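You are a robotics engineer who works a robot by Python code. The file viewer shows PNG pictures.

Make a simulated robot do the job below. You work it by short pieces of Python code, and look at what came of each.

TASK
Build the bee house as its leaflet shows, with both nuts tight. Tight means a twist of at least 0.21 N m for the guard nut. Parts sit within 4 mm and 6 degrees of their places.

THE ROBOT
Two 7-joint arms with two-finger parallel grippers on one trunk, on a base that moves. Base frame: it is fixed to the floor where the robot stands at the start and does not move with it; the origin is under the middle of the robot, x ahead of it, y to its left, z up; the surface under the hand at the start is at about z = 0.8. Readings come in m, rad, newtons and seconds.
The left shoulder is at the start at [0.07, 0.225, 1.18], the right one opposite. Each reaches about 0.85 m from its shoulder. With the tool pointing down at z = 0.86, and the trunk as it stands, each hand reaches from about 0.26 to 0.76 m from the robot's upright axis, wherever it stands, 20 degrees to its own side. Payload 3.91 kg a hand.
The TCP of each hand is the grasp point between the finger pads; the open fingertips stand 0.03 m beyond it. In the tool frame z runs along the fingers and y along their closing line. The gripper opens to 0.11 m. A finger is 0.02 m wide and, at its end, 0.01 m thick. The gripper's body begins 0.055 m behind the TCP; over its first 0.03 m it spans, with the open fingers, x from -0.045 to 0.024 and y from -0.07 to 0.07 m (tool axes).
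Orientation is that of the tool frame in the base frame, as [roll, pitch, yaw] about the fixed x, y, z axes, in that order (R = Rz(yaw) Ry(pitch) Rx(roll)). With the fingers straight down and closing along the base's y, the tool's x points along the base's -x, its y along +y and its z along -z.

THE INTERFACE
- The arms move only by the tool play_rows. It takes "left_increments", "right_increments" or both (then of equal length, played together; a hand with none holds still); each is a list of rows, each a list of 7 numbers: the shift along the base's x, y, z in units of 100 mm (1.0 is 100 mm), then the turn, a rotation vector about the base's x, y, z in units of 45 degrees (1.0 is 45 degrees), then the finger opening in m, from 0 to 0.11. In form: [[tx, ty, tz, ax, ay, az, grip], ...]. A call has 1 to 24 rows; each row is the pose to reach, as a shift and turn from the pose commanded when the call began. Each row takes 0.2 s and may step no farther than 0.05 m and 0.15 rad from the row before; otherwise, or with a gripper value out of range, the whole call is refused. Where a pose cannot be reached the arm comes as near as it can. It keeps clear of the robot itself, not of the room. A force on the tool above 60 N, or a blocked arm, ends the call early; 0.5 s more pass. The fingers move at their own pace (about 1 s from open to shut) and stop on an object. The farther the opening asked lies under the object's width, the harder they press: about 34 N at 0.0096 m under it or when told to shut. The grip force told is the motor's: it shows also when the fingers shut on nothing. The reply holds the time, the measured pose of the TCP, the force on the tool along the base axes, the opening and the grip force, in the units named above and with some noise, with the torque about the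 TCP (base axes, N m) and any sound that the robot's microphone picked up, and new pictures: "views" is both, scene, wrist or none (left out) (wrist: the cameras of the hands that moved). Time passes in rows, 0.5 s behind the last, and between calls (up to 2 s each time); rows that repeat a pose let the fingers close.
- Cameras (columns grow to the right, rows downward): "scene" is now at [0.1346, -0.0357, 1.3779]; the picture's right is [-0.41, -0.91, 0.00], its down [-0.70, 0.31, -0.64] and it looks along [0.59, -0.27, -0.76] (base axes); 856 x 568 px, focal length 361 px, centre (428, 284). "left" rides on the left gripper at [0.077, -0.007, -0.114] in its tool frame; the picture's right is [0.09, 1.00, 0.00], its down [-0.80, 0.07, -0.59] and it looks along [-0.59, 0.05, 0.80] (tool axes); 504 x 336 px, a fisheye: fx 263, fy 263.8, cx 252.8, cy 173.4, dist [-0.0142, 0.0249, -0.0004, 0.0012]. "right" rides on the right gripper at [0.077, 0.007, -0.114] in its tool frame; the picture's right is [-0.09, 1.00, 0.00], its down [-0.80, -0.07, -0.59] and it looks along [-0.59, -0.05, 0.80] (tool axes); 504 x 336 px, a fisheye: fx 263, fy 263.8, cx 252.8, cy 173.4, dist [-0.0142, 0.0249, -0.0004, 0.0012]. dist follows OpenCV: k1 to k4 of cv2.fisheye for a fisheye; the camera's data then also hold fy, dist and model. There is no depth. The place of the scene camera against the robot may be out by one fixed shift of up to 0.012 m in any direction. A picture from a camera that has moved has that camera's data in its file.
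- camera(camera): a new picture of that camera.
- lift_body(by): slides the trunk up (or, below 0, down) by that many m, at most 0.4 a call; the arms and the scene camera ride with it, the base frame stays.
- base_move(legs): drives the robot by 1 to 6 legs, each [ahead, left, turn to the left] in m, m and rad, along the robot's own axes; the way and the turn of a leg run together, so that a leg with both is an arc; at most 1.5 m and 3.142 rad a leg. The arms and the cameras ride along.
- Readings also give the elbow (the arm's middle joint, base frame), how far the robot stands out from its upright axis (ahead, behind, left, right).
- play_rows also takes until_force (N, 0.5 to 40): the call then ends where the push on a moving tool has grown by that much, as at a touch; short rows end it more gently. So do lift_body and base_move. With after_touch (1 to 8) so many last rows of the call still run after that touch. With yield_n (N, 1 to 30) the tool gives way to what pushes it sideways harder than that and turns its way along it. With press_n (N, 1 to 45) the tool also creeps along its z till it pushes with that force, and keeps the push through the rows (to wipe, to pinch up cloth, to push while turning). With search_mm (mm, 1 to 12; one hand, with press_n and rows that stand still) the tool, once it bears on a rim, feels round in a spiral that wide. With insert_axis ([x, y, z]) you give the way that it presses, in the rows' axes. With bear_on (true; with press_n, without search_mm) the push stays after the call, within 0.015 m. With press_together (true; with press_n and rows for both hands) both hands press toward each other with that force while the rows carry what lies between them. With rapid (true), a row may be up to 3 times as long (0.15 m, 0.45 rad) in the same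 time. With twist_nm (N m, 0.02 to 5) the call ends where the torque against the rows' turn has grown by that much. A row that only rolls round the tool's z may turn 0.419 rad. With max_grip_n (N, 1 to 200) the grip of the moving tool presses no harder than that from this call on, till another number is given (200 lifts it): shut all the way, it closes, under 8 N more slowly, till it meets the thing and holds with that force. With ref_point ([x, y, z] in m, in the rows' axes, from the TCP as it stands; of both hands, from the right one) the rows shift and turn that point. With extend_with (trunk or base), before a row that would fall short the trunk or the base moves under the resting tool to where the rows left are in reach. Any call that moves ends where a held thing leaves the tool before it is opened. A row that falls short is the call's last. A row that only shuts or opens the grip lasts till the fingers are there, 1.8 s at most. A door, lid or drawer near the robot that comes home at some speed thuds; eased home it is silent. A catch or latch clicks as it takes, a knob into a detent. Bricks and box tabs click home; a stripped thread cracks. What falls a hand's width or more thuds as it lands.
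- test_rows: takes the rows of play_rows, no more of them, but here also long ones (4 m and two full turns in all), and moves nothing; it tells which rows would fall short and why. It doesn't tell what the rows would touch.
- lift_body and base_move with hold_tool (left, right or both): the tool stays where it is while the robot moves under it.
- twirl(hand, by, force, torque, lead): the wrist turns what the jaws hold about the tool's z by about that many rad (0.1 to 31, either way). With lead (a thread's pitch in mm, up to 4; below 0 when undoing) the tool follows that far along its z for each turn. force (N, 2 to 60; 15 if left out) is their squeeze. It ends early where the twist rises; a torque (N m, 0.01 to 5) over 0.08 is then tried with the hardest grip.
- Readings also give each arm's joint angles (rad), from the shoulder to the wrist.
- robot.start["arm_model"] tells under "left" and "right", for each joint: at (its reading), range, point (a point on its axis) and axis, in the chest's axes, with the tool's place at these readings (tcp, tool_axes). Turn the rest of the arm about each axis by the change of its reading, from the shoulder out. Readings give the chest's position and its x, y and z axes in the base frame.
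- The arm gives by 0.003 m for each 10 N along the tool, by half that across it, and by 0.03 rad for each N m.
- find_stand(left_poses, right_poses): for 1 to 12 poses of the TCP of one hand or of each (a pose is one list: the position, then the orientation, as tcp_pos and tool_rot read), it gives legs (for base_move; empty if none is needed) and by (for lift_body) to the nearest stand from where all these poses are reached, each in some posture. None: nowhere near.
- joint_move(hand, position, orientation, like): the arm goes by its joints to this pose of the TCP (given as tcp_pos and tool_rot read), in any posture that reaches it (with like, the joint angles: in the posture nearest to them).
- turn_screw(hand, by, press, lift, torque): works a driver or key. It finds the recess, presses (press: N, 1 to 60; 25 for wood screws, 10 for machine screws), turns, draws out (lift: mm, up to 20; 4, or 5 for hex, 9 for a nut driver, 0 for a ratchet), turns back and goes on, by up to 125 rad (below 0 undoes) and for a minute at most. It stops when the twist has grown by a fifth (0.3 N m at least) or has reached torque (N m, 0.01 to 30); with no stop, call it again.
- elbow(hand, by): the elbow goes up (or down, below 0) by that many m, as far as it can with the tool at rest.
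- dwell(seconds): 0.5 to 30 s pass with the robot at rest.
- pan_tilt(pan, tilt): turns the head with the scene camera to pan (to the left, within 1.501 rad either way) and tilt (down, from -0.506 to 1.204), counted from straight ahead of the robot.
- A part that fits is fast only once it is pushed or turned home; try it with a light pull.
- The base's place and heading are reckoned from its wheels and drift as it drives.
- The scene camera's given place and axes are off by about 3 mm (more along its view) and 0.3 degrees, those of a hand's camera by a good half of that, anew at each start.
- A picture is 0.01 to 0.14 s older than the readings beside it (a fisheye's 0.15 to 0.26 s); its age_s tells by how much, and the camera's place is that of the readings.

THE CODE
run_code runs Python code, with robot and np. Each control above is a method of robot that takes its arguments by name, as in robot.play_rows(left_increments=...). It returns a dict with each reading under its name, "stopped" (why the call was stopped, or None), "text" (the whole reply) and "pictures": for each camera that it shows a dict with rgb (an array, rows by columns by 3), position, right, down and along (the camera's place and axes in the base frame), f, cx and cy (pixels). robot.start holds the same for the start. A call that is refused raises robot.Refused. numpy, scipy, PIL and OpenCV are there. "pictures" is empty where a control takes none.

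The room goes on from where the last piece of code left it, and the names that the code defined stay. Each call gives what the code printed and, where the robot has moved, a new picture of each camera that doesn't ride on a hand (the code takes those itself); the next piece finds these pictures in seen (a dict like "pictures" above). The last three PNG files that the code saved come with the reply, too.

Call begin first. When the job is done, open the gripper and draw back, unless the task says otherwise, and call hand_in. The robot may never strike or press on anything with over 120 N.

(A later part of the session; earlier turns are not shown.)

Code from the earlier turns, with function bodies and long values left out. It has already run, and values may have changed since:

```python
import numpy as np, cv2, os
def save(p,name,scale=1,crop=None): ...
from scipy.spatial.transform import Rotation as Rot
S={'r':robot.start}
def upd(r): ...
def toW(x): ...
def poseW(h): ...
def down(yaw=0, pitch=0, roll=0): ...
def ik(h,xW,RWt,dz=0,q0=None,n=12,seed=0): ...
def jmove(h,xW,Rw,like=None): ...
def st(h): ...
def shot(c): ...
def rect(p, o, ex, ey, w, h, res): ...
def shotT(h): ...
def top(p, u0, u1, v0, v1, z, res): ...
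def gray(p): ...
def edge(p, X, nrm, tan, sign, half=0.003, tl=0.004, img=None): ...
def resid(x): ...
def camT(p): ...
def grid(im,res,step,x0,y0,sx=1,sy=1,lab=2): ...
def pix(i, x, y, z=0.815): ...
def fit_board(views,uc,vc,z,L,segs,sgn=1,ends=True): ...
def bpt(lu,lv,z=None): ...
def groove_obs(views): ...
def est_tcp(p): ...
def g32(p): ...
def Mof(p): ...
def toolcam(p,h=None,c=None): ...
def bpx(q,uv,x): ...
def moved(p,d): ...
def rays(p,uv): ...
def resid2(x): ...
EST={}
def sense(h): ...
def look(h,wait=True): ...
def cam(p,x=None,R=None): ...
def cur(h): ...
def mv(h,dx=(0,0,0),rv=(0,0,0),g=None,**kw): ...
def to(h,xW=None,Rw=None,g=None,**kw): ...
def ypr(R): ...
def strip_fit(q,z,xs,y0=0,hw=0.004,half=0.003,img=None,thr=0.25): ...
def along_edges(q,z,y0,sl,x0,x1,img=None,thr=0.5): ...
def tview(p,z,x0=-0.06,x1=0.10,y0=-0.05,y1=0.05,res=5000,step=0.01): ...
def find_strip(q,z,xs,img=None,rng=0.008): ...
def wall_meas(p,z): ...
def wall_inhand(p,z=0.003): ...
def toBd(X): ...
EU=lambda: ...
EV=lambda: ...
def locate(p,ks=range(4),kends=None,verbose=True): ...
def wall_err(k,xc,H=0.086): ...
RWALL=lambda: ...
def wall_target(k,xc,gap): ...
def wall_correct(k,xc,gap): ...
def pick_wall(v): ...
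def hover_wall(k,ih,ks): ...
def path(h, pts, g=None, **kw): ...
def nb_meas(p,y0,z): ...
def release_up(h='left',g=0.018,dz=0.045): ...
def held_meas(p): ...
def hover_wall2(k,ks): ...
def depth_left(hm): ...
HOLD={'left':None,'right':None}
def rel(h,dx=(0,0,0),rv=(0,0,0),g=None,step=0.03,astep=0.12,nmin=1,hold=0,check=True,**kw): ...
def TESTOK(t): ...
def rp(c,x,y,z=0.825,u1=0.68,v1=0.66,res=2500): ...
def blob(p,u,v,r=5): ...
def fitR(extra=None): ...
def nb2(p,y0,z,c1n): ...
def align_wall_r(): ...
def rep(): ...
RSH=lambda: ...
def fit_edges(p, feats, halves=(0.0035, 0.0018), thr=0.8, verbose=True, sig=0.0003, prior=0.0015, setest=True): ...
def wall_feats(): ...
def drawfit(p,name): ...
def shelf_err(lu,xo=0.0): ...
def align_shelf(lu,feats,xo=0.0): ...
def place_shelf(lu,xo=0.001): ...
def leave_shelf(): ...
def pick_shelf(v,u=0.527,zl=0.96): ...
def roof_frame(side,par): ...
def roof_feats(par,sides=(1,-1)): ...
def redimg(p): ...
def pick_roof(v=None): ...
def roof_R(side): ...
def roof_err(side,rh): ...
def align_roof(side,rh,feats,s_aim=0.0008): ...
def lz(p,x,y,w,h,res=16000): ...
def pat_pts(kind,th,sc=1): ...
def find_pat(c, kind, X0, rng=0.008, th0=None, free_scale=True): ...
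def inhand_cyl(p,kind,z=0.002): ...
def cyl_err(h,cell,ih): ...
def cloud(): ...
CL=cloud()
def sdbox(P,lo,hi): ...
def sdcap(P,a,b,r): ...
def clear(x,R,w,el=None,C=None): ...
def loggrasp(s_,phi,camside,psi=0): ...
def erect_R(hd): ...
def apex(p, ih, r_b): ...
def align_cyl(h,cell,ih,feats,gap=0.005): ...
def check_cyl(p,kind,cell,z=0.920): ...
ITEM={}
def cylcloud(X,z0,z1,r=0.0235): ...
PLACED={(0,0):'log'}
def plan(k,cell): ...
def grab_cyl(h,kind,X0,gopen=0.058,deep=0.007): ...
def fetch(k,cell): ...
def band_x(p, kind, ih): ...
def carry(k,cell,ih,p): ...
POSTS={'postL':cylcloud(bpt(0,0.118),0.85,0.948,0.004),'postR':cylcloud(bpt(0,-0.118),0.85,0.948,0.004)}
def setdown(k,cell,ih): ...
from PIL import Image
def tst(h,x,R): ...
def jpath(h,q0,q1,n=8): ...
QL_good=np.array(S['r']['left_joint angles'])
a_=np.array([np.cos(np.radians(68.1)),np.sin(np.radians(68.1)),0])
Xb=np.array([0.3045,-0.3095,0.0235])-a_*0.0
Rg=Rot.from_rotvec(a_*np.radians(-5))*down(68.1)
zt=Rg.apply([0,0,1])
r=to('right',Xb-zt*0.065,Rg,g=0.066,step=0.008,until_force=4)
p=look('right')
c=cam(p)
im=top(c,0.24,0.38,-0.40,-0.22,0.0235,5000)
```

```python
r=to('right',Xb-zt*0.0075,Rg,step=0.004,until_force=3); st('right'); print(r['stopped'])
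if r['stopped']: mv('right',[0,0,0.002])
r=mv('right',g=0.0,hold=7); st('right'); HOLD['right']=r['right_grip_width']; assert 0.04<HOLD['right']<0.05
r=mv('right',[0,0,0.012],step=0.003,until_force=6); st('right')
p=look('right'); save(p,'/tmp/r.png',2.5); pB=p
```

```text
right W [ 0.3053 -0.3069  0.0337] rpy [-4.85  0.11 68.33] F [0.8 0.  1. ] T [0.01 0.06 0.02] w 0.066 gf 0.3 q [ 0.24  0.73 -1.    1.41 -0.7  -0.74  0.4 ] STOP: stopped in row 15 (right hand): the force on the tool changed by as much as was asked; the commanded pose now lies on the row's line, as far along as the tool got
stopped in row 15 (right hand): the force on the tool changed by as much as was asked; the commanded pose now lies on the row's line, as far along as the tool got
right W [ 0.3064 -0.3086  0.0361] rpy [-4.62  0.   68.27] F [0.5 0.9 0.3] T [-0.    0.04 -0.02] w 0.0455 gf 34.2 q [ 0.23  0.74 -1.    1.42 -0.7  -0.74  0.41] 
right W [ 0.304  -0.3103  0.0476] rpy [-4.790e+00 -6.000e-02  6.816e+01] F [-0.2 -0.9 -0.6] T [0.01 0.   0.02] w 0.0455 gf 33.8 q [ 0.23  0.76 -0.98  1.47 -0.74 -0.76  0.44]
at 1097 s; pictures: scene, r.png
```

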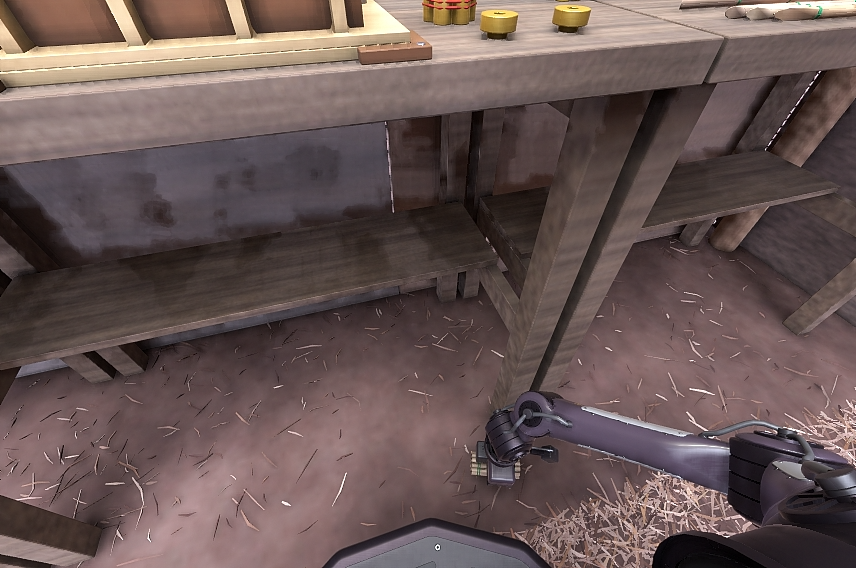

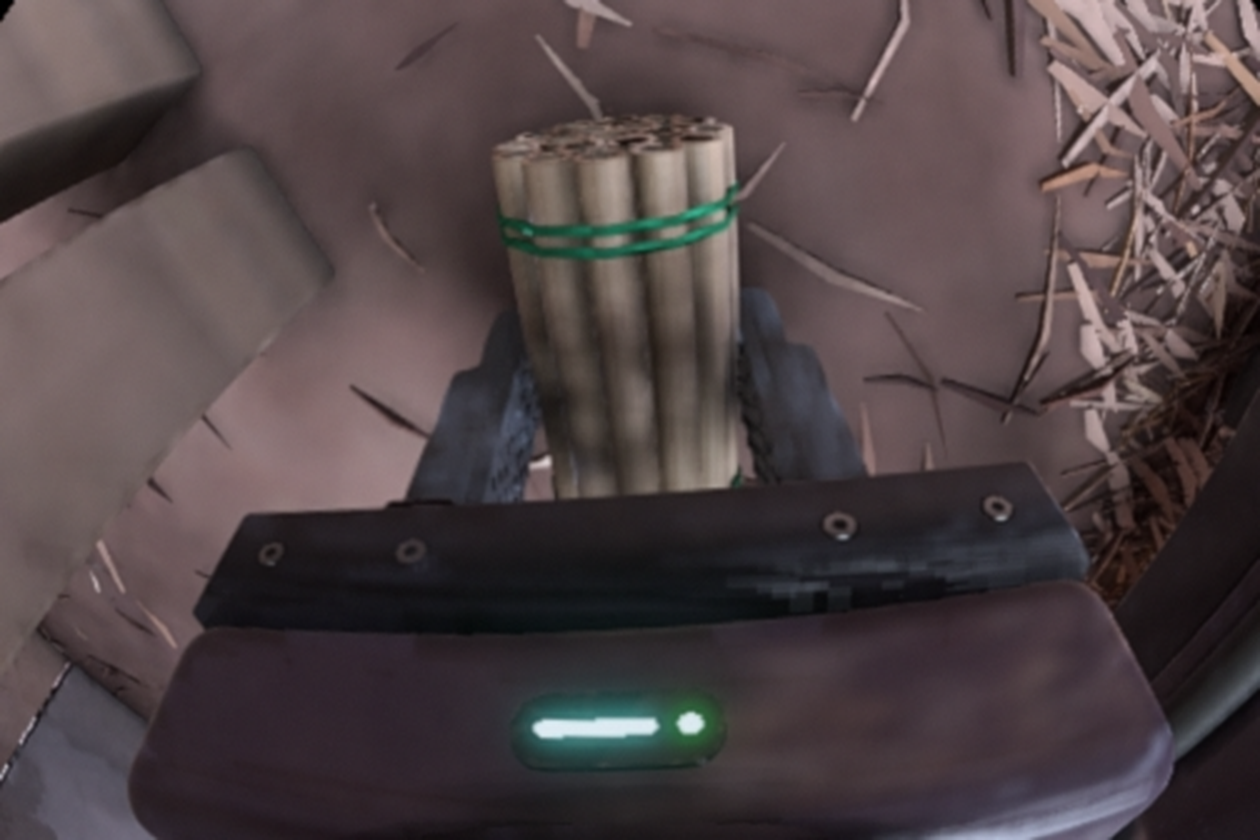

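```python
x=cur('right')[0]
r=to('right',[x[0]-0.01,x[1],0.09],step=0.004); st('right')
r=to('right',[0.27,-0.32,0.16],step=0.006); st('right')
r=to('right',[0.21,-0.37,0.25],down(68.1),step=0.008); st('right')
p=look('right'); save(p,'/tmp/r.png',2.5)
```

```text
right W [ 0.296  -0.3076  0.091 ] rpy [-4.670e+00  6.000e-02  6.827e+01] F [-0.4 -0.2  0. ] T [ 0.03 -0.   -0.01] w 0.0455 gf 33.7 q [ 0.2   0.84 -0.91  1.65 -0.88 -0.8   0.57] 
right W [ 0.27   -0.3175  0.1609] rpy [-4.62 -0.11 68.1 ] F [-0.  -0.2 -0.8] T [-0.    0.01  0.03] w 0.0455 gf 33.6 q [ 0.15  0.99 -0.81  1.93 -1.11 -0.81  0.82] 
right W [ 0.2099 -0.3679  0.2509] rpy [-3.00e-02  2.30e-01  6.81e+01] F [-0.3 -0.3 -0.6] T [0.01 0.01 0.03] w 0.0455 gf 34.0 q [ 0.05  1.41 -0.68  2.28 -1.18 -0.52  1.05]
at 1106 s; pictures: scene, r.png
```

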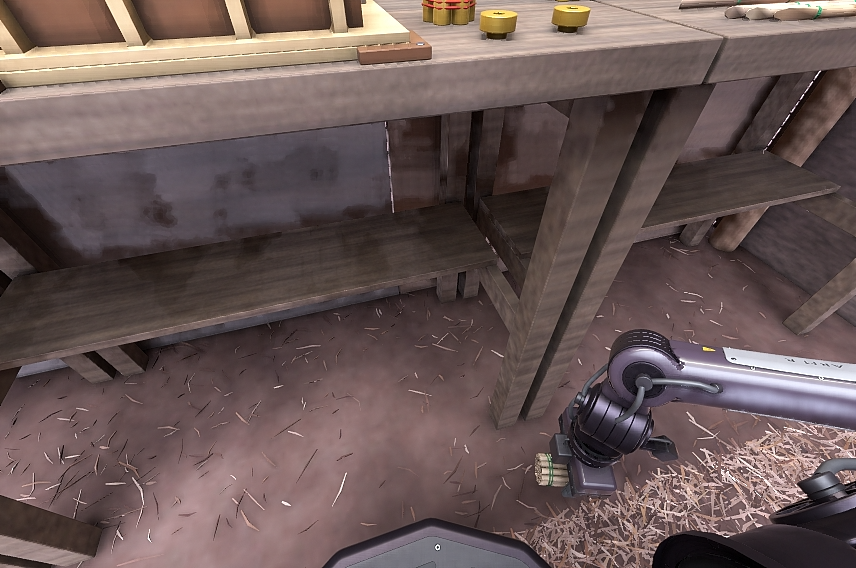

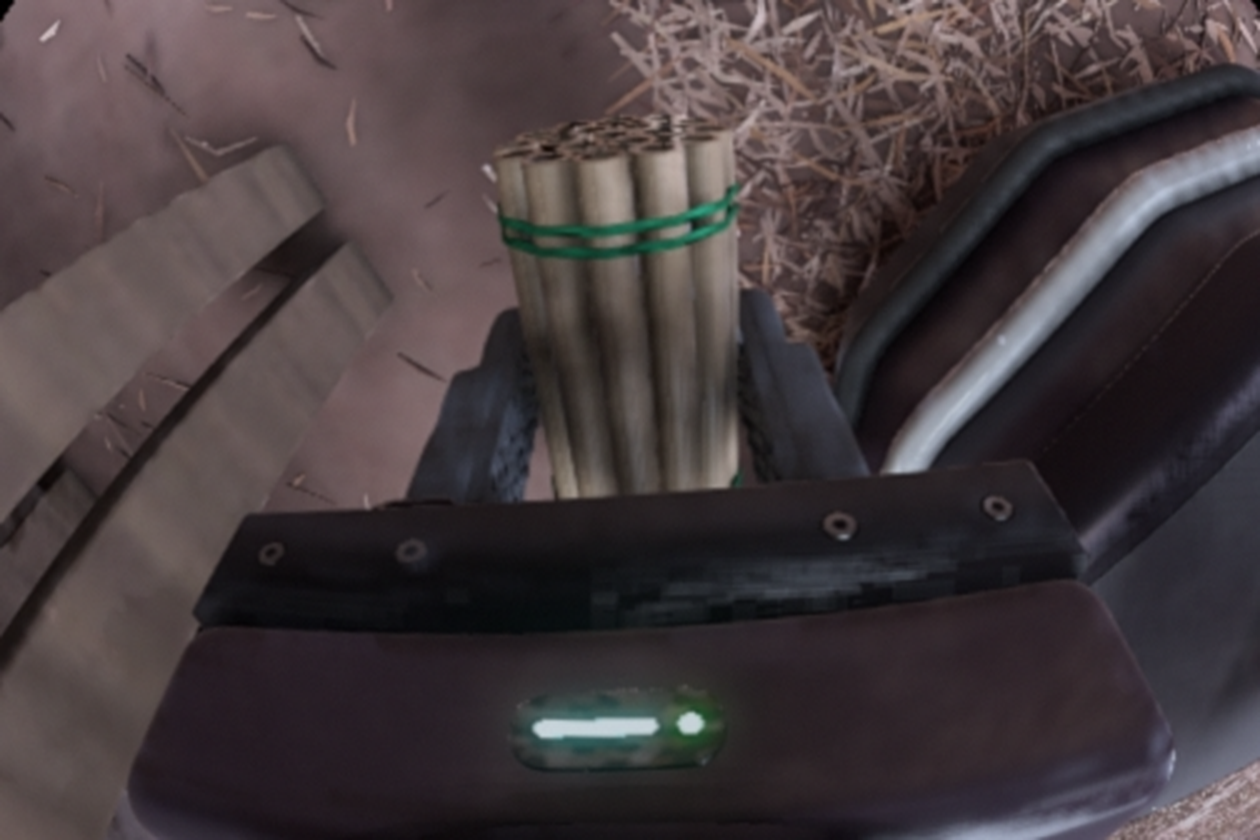

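```python
r=upd(robot.lift_body(by=0.37)); EST['left']=EST['right']=None; print(r['stopped'],r['chest position']); st('right'); assert not r['stopped']
r=upd(robot.lift_body(by=0.37)); EST['left']=EST['right']=None; print(r['stopped'],r['chest position'],r['trunk travel left (down, up)']); st('left'); st('right')
ps=shot('scene'); save(ps,'/tmp/s.png',8,crop=(510,430,620,510))
p=look('right'); save(p,'/tmp/r.png',2)
```

```text
None [0.0075, -0.25, 1.0376]
right W [ 0.2104 -0.3676  0.621 ] rpy [3.00e-02 2.30e-01 6.81e+01] F [-0.5 -0.3  0.2] T [ 0.02 -0.    0.04] w 0.0455 gf 34.1 q [ 0.08  1.41 -0.7   2.28 -1.19 -0.52  1.05] 
None [0.0072, -0.2508, 1.4079] [-0.905, 0.035]
left W [0.1598 0.4611 1.1911] rpy [ 9.0000e-02  0.0000e+00 -1.7983e+02] F [-0.1  0.8 -0.2] T [-0.02 -0.03  0.02] w 0.0902 gf 0.1 q [ 0.71  2.37 -1.08  2.17 -1.08  0.37 -1.52] 
right W [ 0.2108 -0.3665  0.9893] rpy [3.00e-02 2.30e-01 6.81e+01] F [-0.  -0.6 -0.3] T [0.03 0.02 0.  ] w 0.0455 gf 33.8 q [ 0.07  1.41 -0.69  2.28 -1.18 -0.52  1.05]
at 1116 s; pictures: scene, s.png, r.png
```

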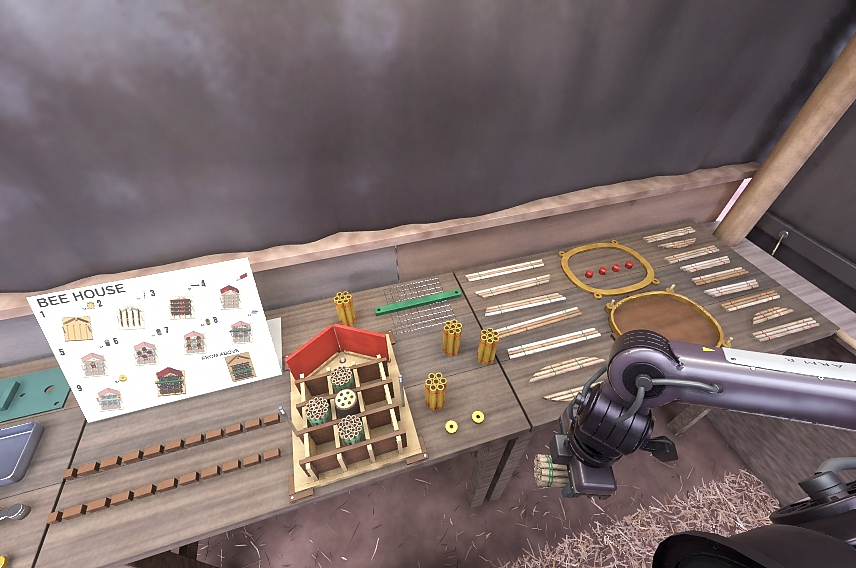

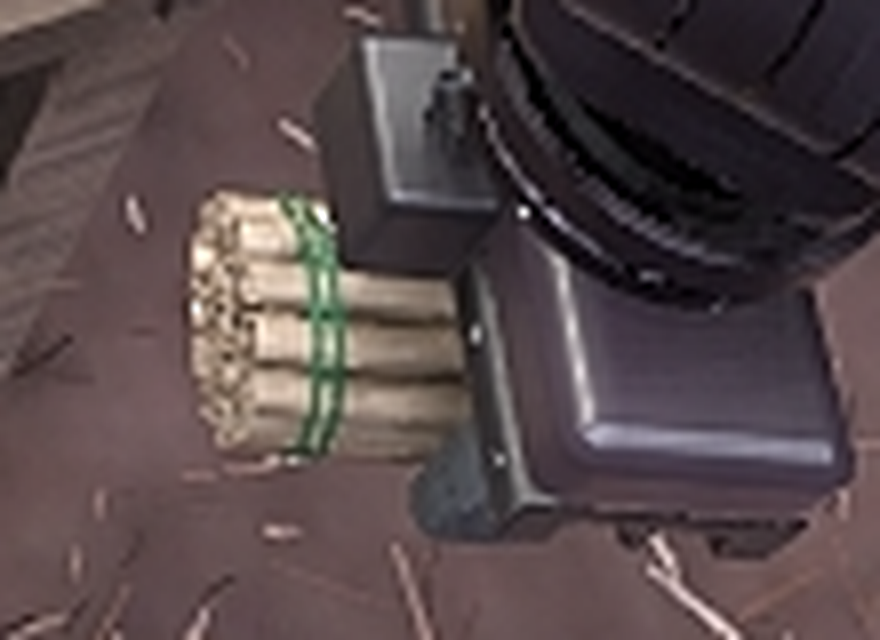

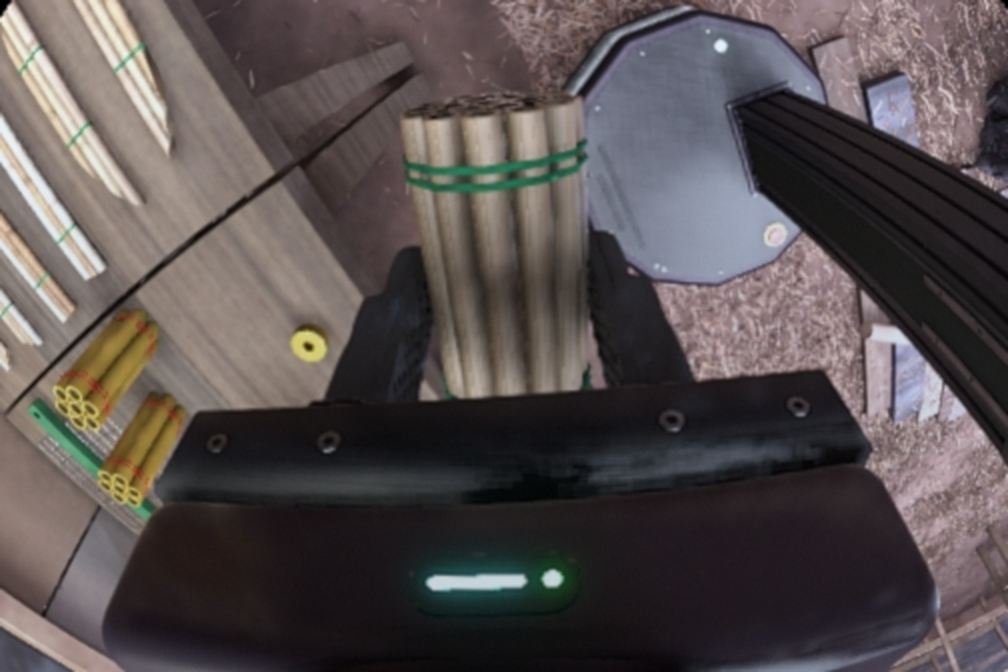

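```python
r=to('right',[0.21,-0.36,1.02],step=0.008)
r=upd(robot.base_move(legs=[[0.11,0,0]])); EST['left']=EST['right']=None; print(r['stopped'],r['robot x, y, heading'],toW([*r['robot x, y, heading'][:2],0])); st('left'); st('right')
def erect2(hd,ph=0,up=-1):
    h_=np.array([np.cos(np.radians(hd)),np.sin(np.radians(hd)),0]); z=h_; x=np.array([0,0,up*1.]); return Rot.from_matrix(np.stack([x,np.cross(z,x),z],1))
q0=np.array(r['right_joint angles'])
for X in [[0.58,0.19,1.07],[0.52,0.19,1.06],[0.50,0.17,1.08]]:
  for hd in [45,60,75]:
    for up in [-1,1]:
        o=ik('right',X,erect2(hd,0,up),q0=q0,n=4)
        print(X,hd,up,[(round(float(a),2),np.round(b,2).tolist(),np.round(e,2).tolist()) for a,b,e in o[:2]])
```

```text
None [0.1106, -0.2845, -0.303] [ 0.06837264 -0.06956775  0.        ]
left W [0.2706 0.4601 1.1905] rpy [ 9.0000e-02 -1.1000e-01 -1.7983e+02] F [0.5 0.3 0.8] T [-0.02 -0.02 -0.03] w 0.0902 gf 0.0 q [ 0.71  2.37 -1.08  2.17 -1.08  0.37 -1.52] 
right W [ 0.3197 -0.3601  1.0239] rpy [3.00e-02 2.30e-01 6.81e+01] F [0.4 0.3 0.1] T [-0.   -0.03 -0.01] w 0.0455 gf 34.0 q [ 0.12  1.44 -0.65  2.37 -1.29 -0.46  1.17] 
[0.58, 0.19, 1.07] 45 -1 [(0.32, [0.54, -0.08, -1.4, 1.1, 0.5, -0.02, 0.59], [0.29, -0.25, 1.16])]
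[0.58, 0.19, 1.07] 45 1 [(0.33, [0.74, -0.07, -1.72, 1.07, 0.68, -0.18, -2.25], [0.33, -0.25, 1.19])]
[0.58, 0.19, 1.07] 60 -1 [(0.4, [0.62, 0.0, -1.35, 1.11, 0.21, 0.16, 0.65], [0.31, -0.27, 1.17])]
[0.58, 0.19, 1.07] 60 1 [(0.41, [0.81, 0.01, -1.69, 1.08, 0.46, 0.08, -2.17], [0.35, -0.28, 1.2])]
[0.58, 0.19, 1.07] 75 -1 [(0.41, [0.73, 0.0, -1.34, 0.99, -0.04, 0.41, 0.69], [0.34, -0.27, 1.19])]
[0.58, 0.19, 1.07] 75 1 [(0.41, [0.88, 0.01, -1.67, 0.97, 0.29, 0.39, -2.11], [0.37, -0.28, 1.22]), (0.09, [0.43, -0.31, -0.36, 0.82, -0.85, 0.07, 2.89], [0.27, -0.19, 1.16])]
[0.52, 0.19, 1.06] 45 -1 [(0.36, [0.38, -0.04, -1.39, 1.24, 0.54, -0.02, 0.42], [0.25, -0.26, 1.13])]
[0.52, 0.19, 1.06] 45 1 [(0.36, [0.64, -0.04, -1.76, 1.2, 0.77, -0.21, -2.39], [0.31, -0.26, 1.17])]
[0.52, 0.19, 1.06] 60 -1 [(0.46, [0.47, 0.06, -1.34, 1.27, 0.24, 0.11, 0.51], [0.28, -0.29, 1.14])]
[0.52, 0.19, 1.06] 60 1 [(0.46, [0.73, 0.06, -1.74, 1.24, 0.54, -0.0, -2.27], [0.33, -0.29, 1.18])]
[0.52, 0.19, 1.06] 75 -1 [(0.48, [0.59, 0.08, -1.32, 1.19, -0.04, 0.31, 0.58], [0.31, -0.3, 1.16])]
[0.52, 0.19, 1.06] 75 1 [(0.49, [0.82, 0.09, -1.72, 1.18, 0.34, 0.27, -2.2], [0.35, -0.3, 1.2]), (0.08, [0.21, -0.26, -0.46, 1.09, -0.79, 0.03, 2.92], [0.21, -0.21, 1.13])]
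[0.5, 0.17, 1.08] 45 -1 [(0.45, [0.32, 0.05, -1.36, 1.43, 0.53, -0.07, 0.34], [0.24, -0.29, 1.13])]
[0.5, 0.17, 1.08] 45 1 [(0.46, [0.65, 0.06, -1.78, 1.38, 0.81, -0.28, -2.46], [0.32, -0.29, 1.17])]
[0.5, 0.17, 1.08] 60 -1 [(0.55, [0.41, 0.15, -1.3, 1.46, 0.21, 0.04, 0.46], [0.26, -0.32, 1.14])]
[0.5, 0.17, 1.08] 60 1 [(0.56, [0.75, 0.16, -1.76, 1.42, 0.56, -0.08, -2.32], [0.34, -0.32, 1.19])]
[0.5, 0.17, 1.08] 75 -1 [(0.58, [0.53, 0.18, -1.27, 1.39, -0.08, 0.23, 0.54], [0.29, -0.33, 1.15])]
[0.5, 0.17, 1.08] 75 1 [(0.6, [0.83, 0.2, -1.72, 1.37, 0.34, 0.19, -2.22], [0.35, -0.33, 1.21]), (0.02, [0.1, -0.21, -0.46, 1.3, -0.82, -0.04, 2.98], [0.18, -0.22, 1.12])]
at 1120 s; pictures: scene
```

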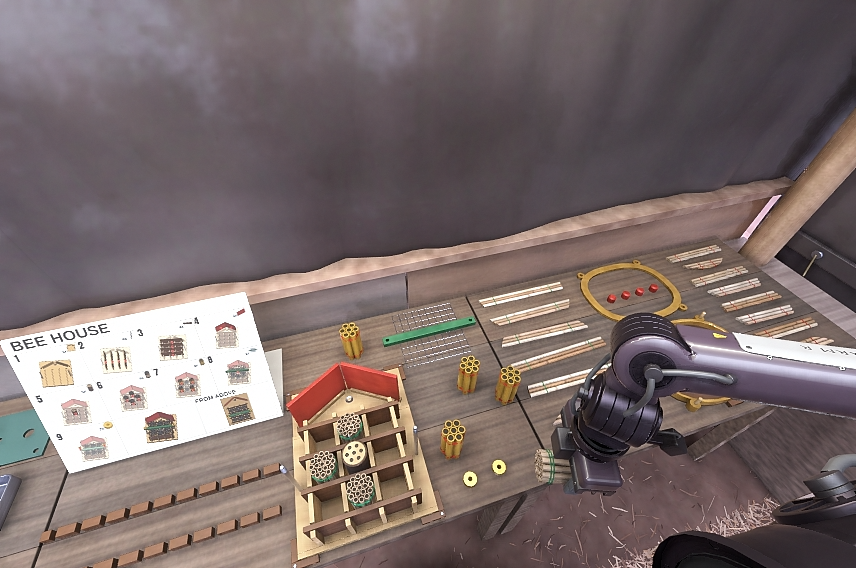

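```python
jpath('left',S['r']['left_joint angles'],QL_good,4)
r=jmove('left',[0.50,0.38,1.19],down(180),like=QL_good); EST['left']=None; st('left'); assert not r['stopped']
r=to('right',[0.40,-0.27,1.08],step=0.012); st('right')
Rm=Rot.from_rotvec((erect2(68)*down(68).inv()).as_rotvec()*0.5)*down(68)
r=to('right',[0.46,-0.08,1.12],Rm,step=0.012,astep=0.06); st('right'); print(toW(r['right_elbow']))
r=to('right',[0.54,0.19,1.095],erect2(68),step=0.015,astep=0.06); st('right'); print(toW(r['right_elbow']))
upd(robot.pan_tilt(pan=0.2,tilt=0.75))
p=look('right'); save(p,'/tmp/r.png',2)
```

```text
0.0 [0.265 0.461 1.19 ] z [ 0. -0. -1.] elb [0.01 0.38 1.57] wr [0.26 0.43 1.45]
0.25 [0.312 0.407 1.122] z [ 0.09 -0.26 -0.96] elb [0.02 0.43 1.47] wr [0.29 0.45 1.38]
0.5 [0.38  0.345 1.096] z [ 0.05 -0.38 -0.92] elb [0.08 0.45 1.4 ] wr [0.36 0.43 1.35]
0.75 [0.445 0.32  1.114] z [-0.01 -0.29 -0.96] elb [0.17 0.46 1.41] wr [0.44 0.38 1.37]
1.0 [0.497 0.361 1.183] z [ 0.01  0.   -1.  ] elb [0.22 0.44 1.48] wr [0.49 0.35 1.45]
left W [0.5005 0.3813 1.1897] rpy [   0.21   -0.   -179.94] F [ 0.1 -0.3 -0.2] T [0.04 0.04 0.04] w 0.0902 gf 0.0 q [ 2.44  1.26 -2.49  1.72 -1.46  0.22 -1.22] 
right W [ 0.401  -0.2698  1.0808] rpy [-3.00e-02  2.30e-01  6.81e+01] F [-0.1  0.3 -0.8] T [ 0.02  0.02 -0.03] w 0.0455 gf 34.0 q [ 1.39  1.02 -1.63  2.27 -1.47 -0.22  1.63] 
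right W [ 0.4594 -0.0792  1.1211] rpy [ -0.09 -44.92  67.76] F [ 0.9  0.6 -1.7] T [0.01 0.01 0.03] w 0.0455 gf 33.8 q [ 1.18  0.97 -1.57  2.24 -0.62 -0.31  1.34] 
[ 0.30668181 -0.53056011  1.3402    ]
right W [0.5391 0.1904 1.0954] rpy [-107.75  -89.78  175.7 ] F [ 0.1 -0.4 -0.2] T [-0.01 -0.03  0.02] w 0.0455 gf 33.9 q [ 0.78  0.13 -1.6   1.31  0.31  0.1   0.85] 
[ 0.34901174 -0.31239094  1.1979    ]
at 1137 s; pictures: scene, r.png
```

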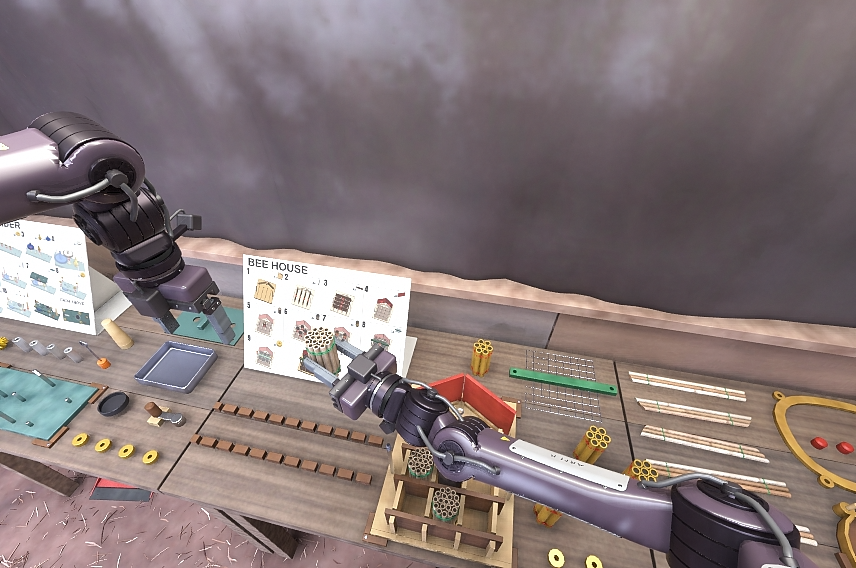

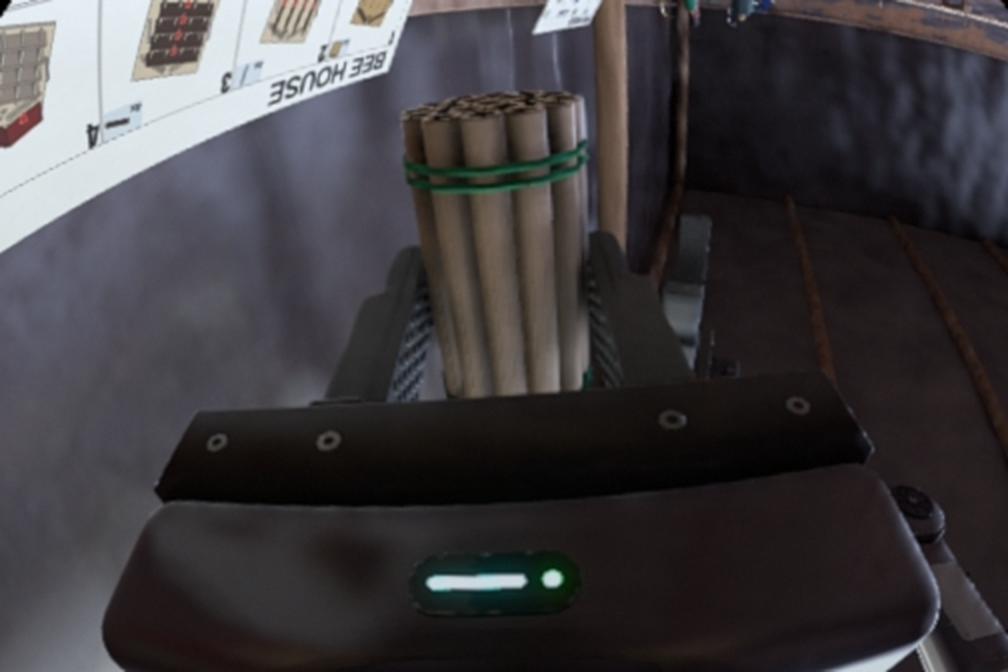

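```python
xr,Rr=poseW('right'); Xt=xr+Rr.apply([-0.052,0,0.011]); print(Xt)
print(tst('left',[Xt[0],Xt[1],1.21],down(180)))
r=to('left',[0.54,0.33,1.21],down(180),g=0.066,step=0.015); st('left')
r=to('left',[Xt[0],Xt[1],1.21],down(180),step=0.012,until_force=4); st('left')
p=look('left'); save(p,'/tmp/l.png',2.5); c=cam(p)
z=Xt[2]
for it in range(2):
    X,th,sc_,s_=find_pat(c,'reed',np.array([Xt[0],Xt[1],z]),rng=0.012); z=c['position'][2]+(z-c['position'][2])/sc_; print(X,th,sc_,s_,z)
im=top(c,X[0]-0.04,X[0]+0.04,X[1]-0.04,X[1]+0.04,z,9000); Image.fromarray(im).save('/tmp/b.png')
```

```text
[0.54298148 0.20104735 1.14720421]
every row is in reach
left W [0.5402 0.3281 1.2109] rpy [ -0.21  -0.29 179.89] F [0.1 1.  0.4] T [ 0.01 -0.03  0.  ] w 0.0665 gf 0.1 q [ 2.34  1.06 -2.38  1.68 -1.42  0.32 -1.07] 
left W [0.5412 0.1982 1.2093] rpy [ -0.26  -0.29 179.89] F [ 0.5 -0.7  0.2] T [-0.01  0.01 -0.02] w 0.0665 gf 0.0 q [ 2.23  0.84 -2.23  1.85 -1.33  0.36 -0.67] 
[0.54632408 0.20564476 1.14720421] 42.25403354014222 1.0075807222923012 95.0905483806009 1.148533695830079
[0.54685953 0.20566278 1.1485337 ] 42.23306221786151 1.0003573741365268 94.61694860497089 1.1485963487694142
at 1145 s; pictures: scene, l.png, b.png
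```

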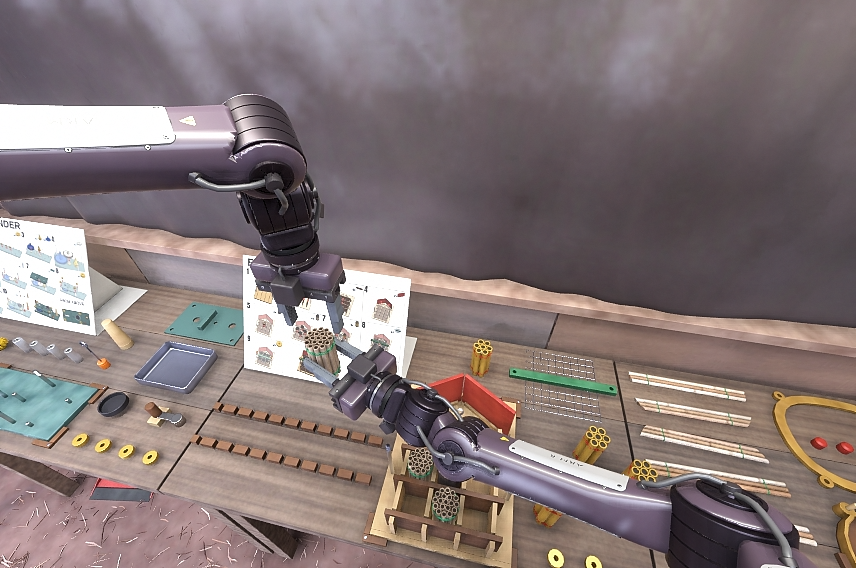

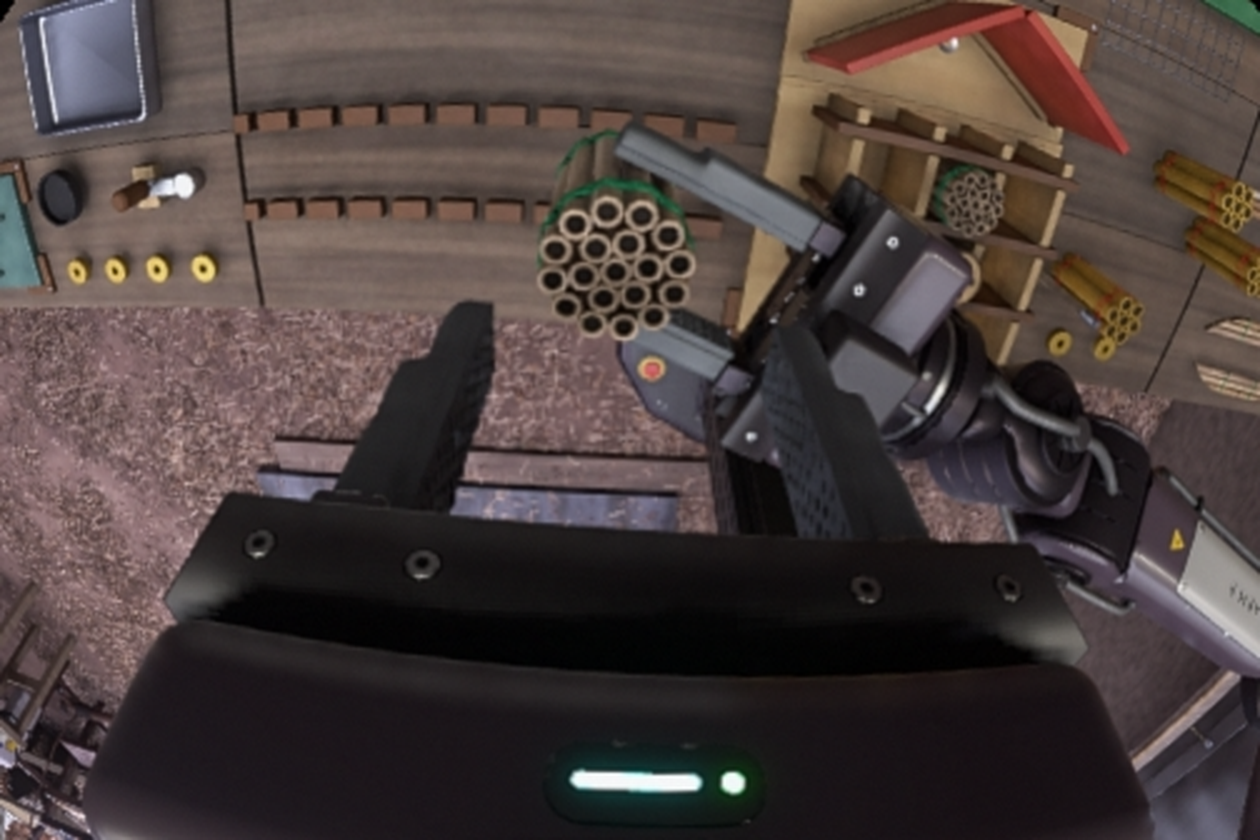

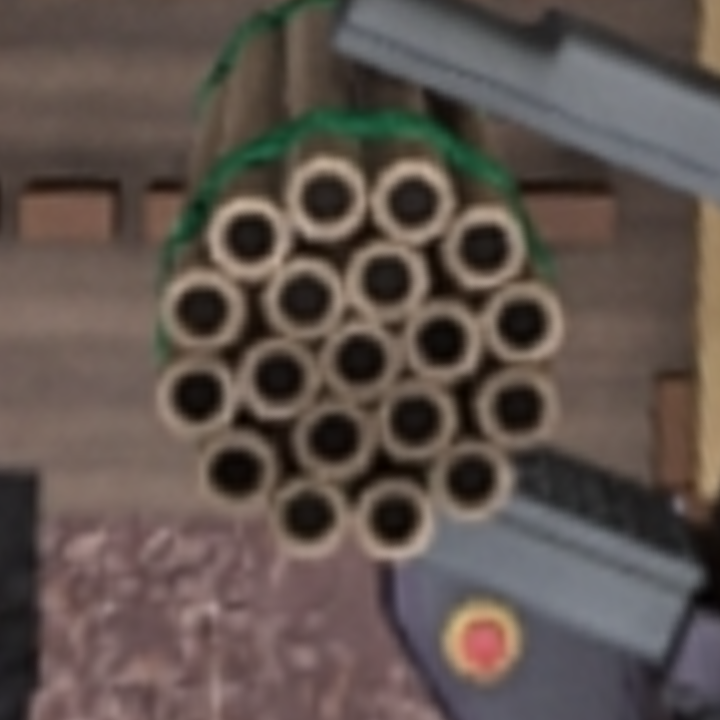

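```python
ITEM.pop('R4',None); print(ITEM.keys(),PLACED)
C2={str(c_):cylcloud(bpt(c_[0]*0.058,c_[1]*0.058),0.89,0.921) for c_ in PLACED}; C2.update(POSTS); C2['roof']=CL['roof']
print([(y,round(min(v[1] for v in clear(bpt(0,-0.058,0.918),down(y),0.053,C=C2).values()),1)) for y in range(70,130,10)])
h='left'; r=to(h,[X[0],X[1],1.195],down(162.7),g=0.06,step=0.008)
ZT=1.1486
for it in range(3):
    p=look(h); c=cam(p); X,th,sc_,s_=find_pat(c,'reed',np.array([X[0],X[1],ZT])); dd=X-p['xe']; print(np.round(X,4),round(th,1),round(sc_,3),round(s_),np.round(dd*1000,1))
    if np.abs(dd[:2]).max()<0.0008: break
    mv(h,[dd[0]*0.85,dd[1]*0.85,0],hold=1)
r=mv(h,[0,0,ZT-0.007-p['xe'][2]],step=0.006,until_force=3); st(h); assert not r['stopped']
p=look(h); print(inhand_cyl(p,'reed',-0.007)); save(p,'/tmp/l.png',2)
```

```text
dict_keys(['B1', 'B2', 'B3', 'B4']) {(0, 0): 'log', (1, 0): 'reed', (0, 1): 'reed', (-1, 0): 'reed'}
[(70, 19), (80, 22), (90, 27), (100, 22), (110, 18), (120, 17)]
[0.5468 0.2046 1.1486] 42.2 0.995 109 [  0.4   0.1 -46.8]
left W [0.545  0.2045 1.1436] rpy [  0.21   0.34 162.87] F [0.4 0.2 0.1] T [-0.    0.01 -0.04] w 0.0606 gf 0.1 q [ 2.1   0.85 -2.28  1.83 -1.19  0.25 -0.97] 
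{'X': array([ 4.89609600e-05,  2.25635258e-04, -5.14768652e-03]), 'th': np.float64(0.3566402254225311), 's': np.float64(98.33737659861633)}
at 1150 s; pictures: scene, l.png
```

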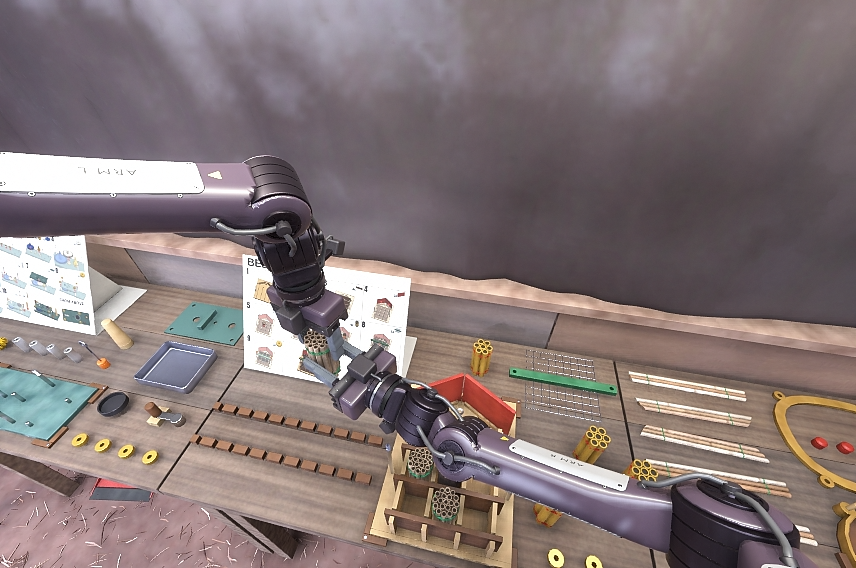

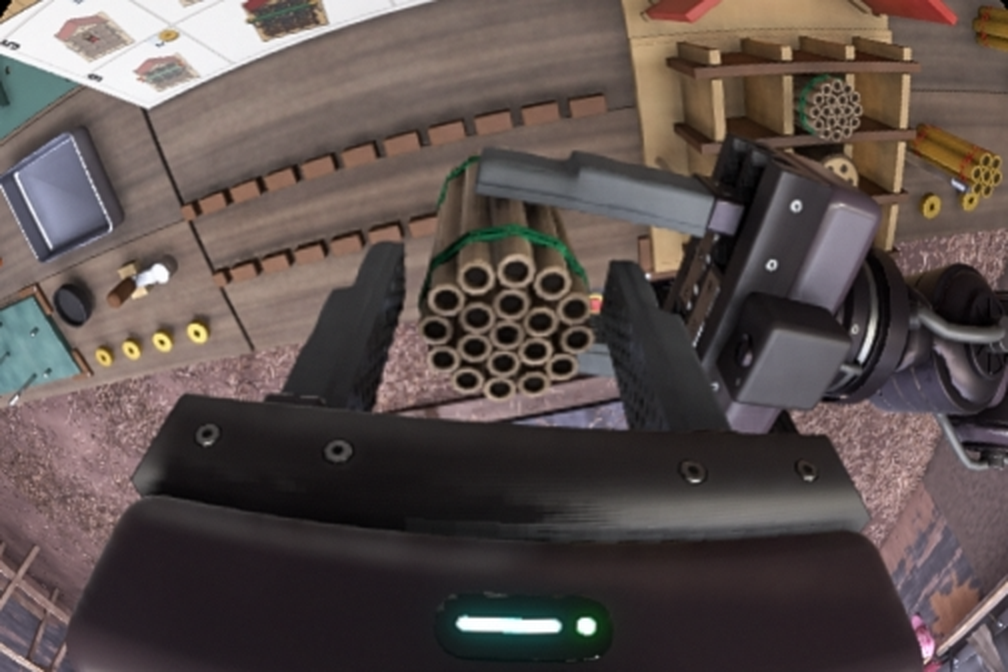

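```python
mv('left',[0,0,-0.0015],hold=1)
r=mv('left',g=0.0,hold=7); st('left'); st('right'); HOLD['left']=r['left_grip_width']; assert 0.04<HOLD['left']<0.05
HOLD['right']=None; r=mv('right',g=0.075,hold=5); st('left'); st('right')
p=look('left'); ih=inhand_cyl(p,'reed',-0.007); print(ih)
zr=cur('right')[1].apply([0,0,1])
r=mv('right',-zr*0.08+[0,0,0.0],step=0.008,until_force=4); st('right'); assert not r['stopped']
p=look('left'); i2=inhand_cyl(p,'reed',-0.007); print(i2); save(p,'/tmp/l.png',2)
p2=look('right'); save(p2,'/tmp/r.png',2)
```

```text
left W [0.5455 0.2056 1.1426] rpy [ -0.21   0.23 162.58] F [ 0.1 -0.3 -0.3] T [ 0.19 -0.04 -0.05] w 0.0462 gf 33.9 q [ 2.09  0.85 -2.28  1.82 -1.19  0.24 -0.97] 
right W [0.5396 0.1903 1.0949] rpy [-42.83 -89.55 110.96] F [-0.5 -0.1  0.2] T [-0.2   0.06  0.05] w 0.0455 gf 34.7 q [ 0.79  0.13 -1.61  1.32  0.3   0.1   0.85] 
left W [0.5455 0.2056 1.1424] rpy [9.0000e-02 1.7000e-01 1.6281e+02] F [ 0.2 -0.   0.8] T [-0.04 -0.02 -0.05] w 0.0463 gf 32.4 q [ 2.09  0.85 -2.28  1.82 -1.19  0.25 -0.97] 
right W [0.5405 0.1897 1.0964] rpy [147.51 -89.95 -79.39] F [-0.2  0.7  1. ] T [ 0.02 -0.02  0.01] w 0.0756 gf 0.0 q [ 0.78  0.13 -1.6   1.31  0.3   0.1   0.86] 
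{'X': array([ 1.75003247e-05, -9.22509209e-05, -5.96837083e-03]), 'th': np.float64(0.29798271359753103), 's': np.float64(85.55124863206454)}
right W [0.5081 0.1149 1.0963] rpy [-45.35 -89.95 113.48] F [ 0.5  0.1 -0.7] T [0.01 0.03 0.01] w 0.0756 gf 0.1 q [ 0.76  0.38 -1.64  1.59  0.35  0.09  0.82] 
{'X': array([-5.82294302e-05, -9.37919869e-05, -5.83059786e-03]), 'th': np.float64(0.29204862410754484), 's': np.float64(100.09873908999906)}
at 1161 s; pictures: scene, l.png, r.png
```

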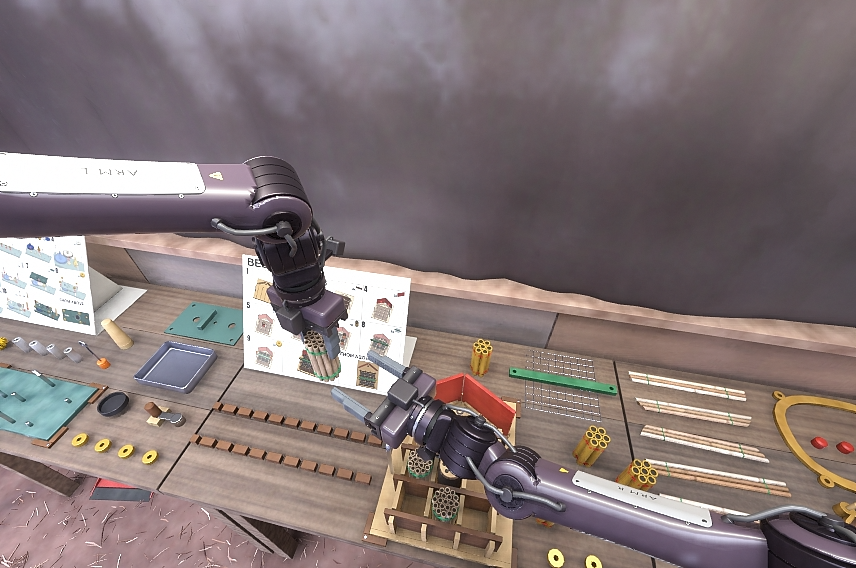

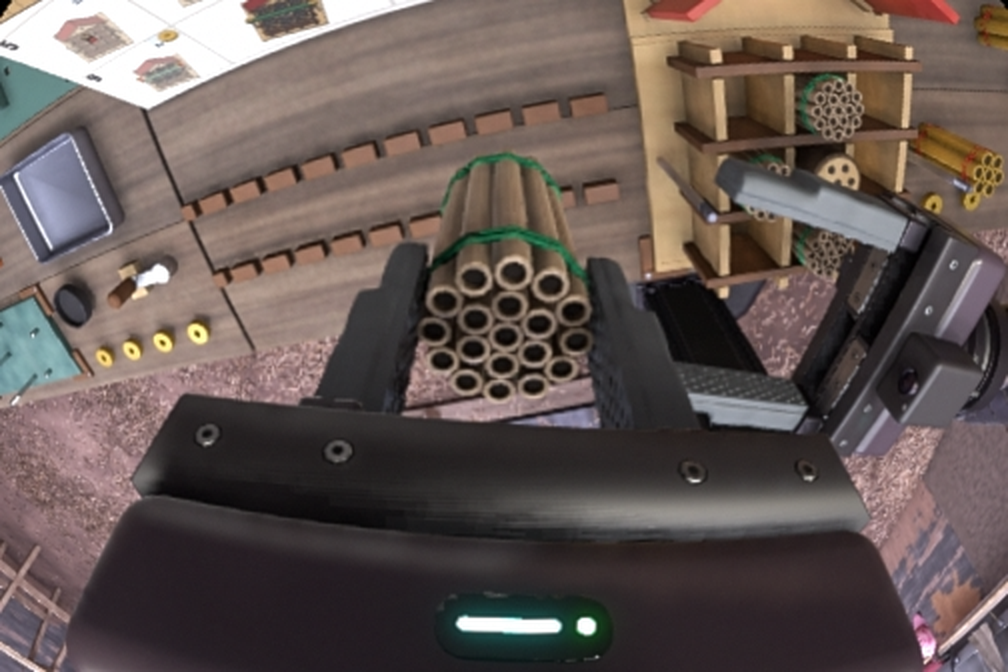

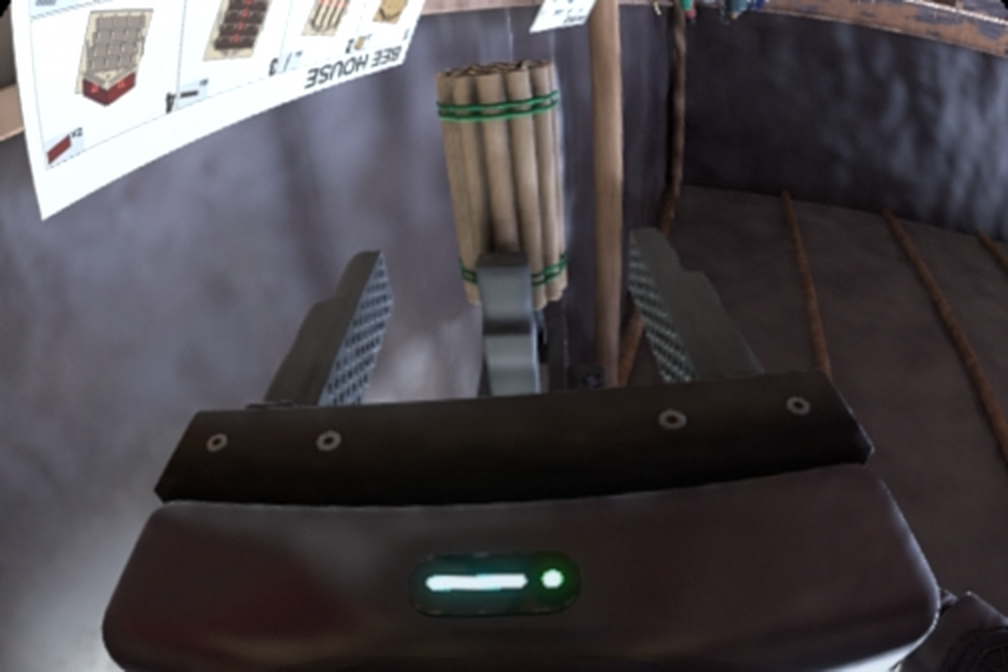

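```python
xl,Rl=cur('left'); c2=cam(p2); ex=Rl.apply([1,0,0]); ez=Rl.apply([0,0,1])
im=rect(c2,xl-ex*0.05-ez*0.03,ex,ez,0.1,0.15,6000)
Image.fromarray(grid(im,6000,0.01,-0.05,-0.03,1,1,1)).save('/tmp/b.png'); print(band_x(p,'reed',i2))
r=to('right',[0.46,-0.08,1.13],Rm,step=0.025,astep=0.1); st('right')
r=to('right',[0.45,-0.33,1.10],down(100),step=0.025,astep=0.12); st('right')
r=to('right',[0.45,-0.45,1.10],down(150),step=0.025,astep=0.12); st('right'); print(toW(r['right_elbow']))
```

```text
20.4
right W [ 0.4605 -0.0776  1.1302] rpy [ -0.38 -44.81  68.04] F [-0.  -0.3  0.9] T [-0.02  0.   -0.01] w 0.0756 gf 0.1 q [ 1.26  0.96 -1.6   2.26 -0.64 -0.3   1.41] 
right W [ 0.4503 -0.3309  1.1022] rpy [ 3.0000e-02 -6.0000e-02  1.0019e+02] F [-0.4  0.9  0.7] T [-0.02  0.    0.  ] w 0.0756 gf 0.0 q [ 1.62  1.14 -1.82  2.13 -1.39 -0.09  0.8 ] 
right W [ 0.4496 -0.4495  1.0991] rpy [-9.0000e-02 -2.3000e-01  1.5003e+02] F [-0.5  0.9  0.2] T [0.   0.03 0.01] w 0.0756 gf 0.1 q [ 1.74  1.42 -1.94  1.99 -1.38 -0.05 -0.49] 
[ 0.20142714 -0.58766803  1.4219    ]
at 1168 s; pictures: scene, b.png
```

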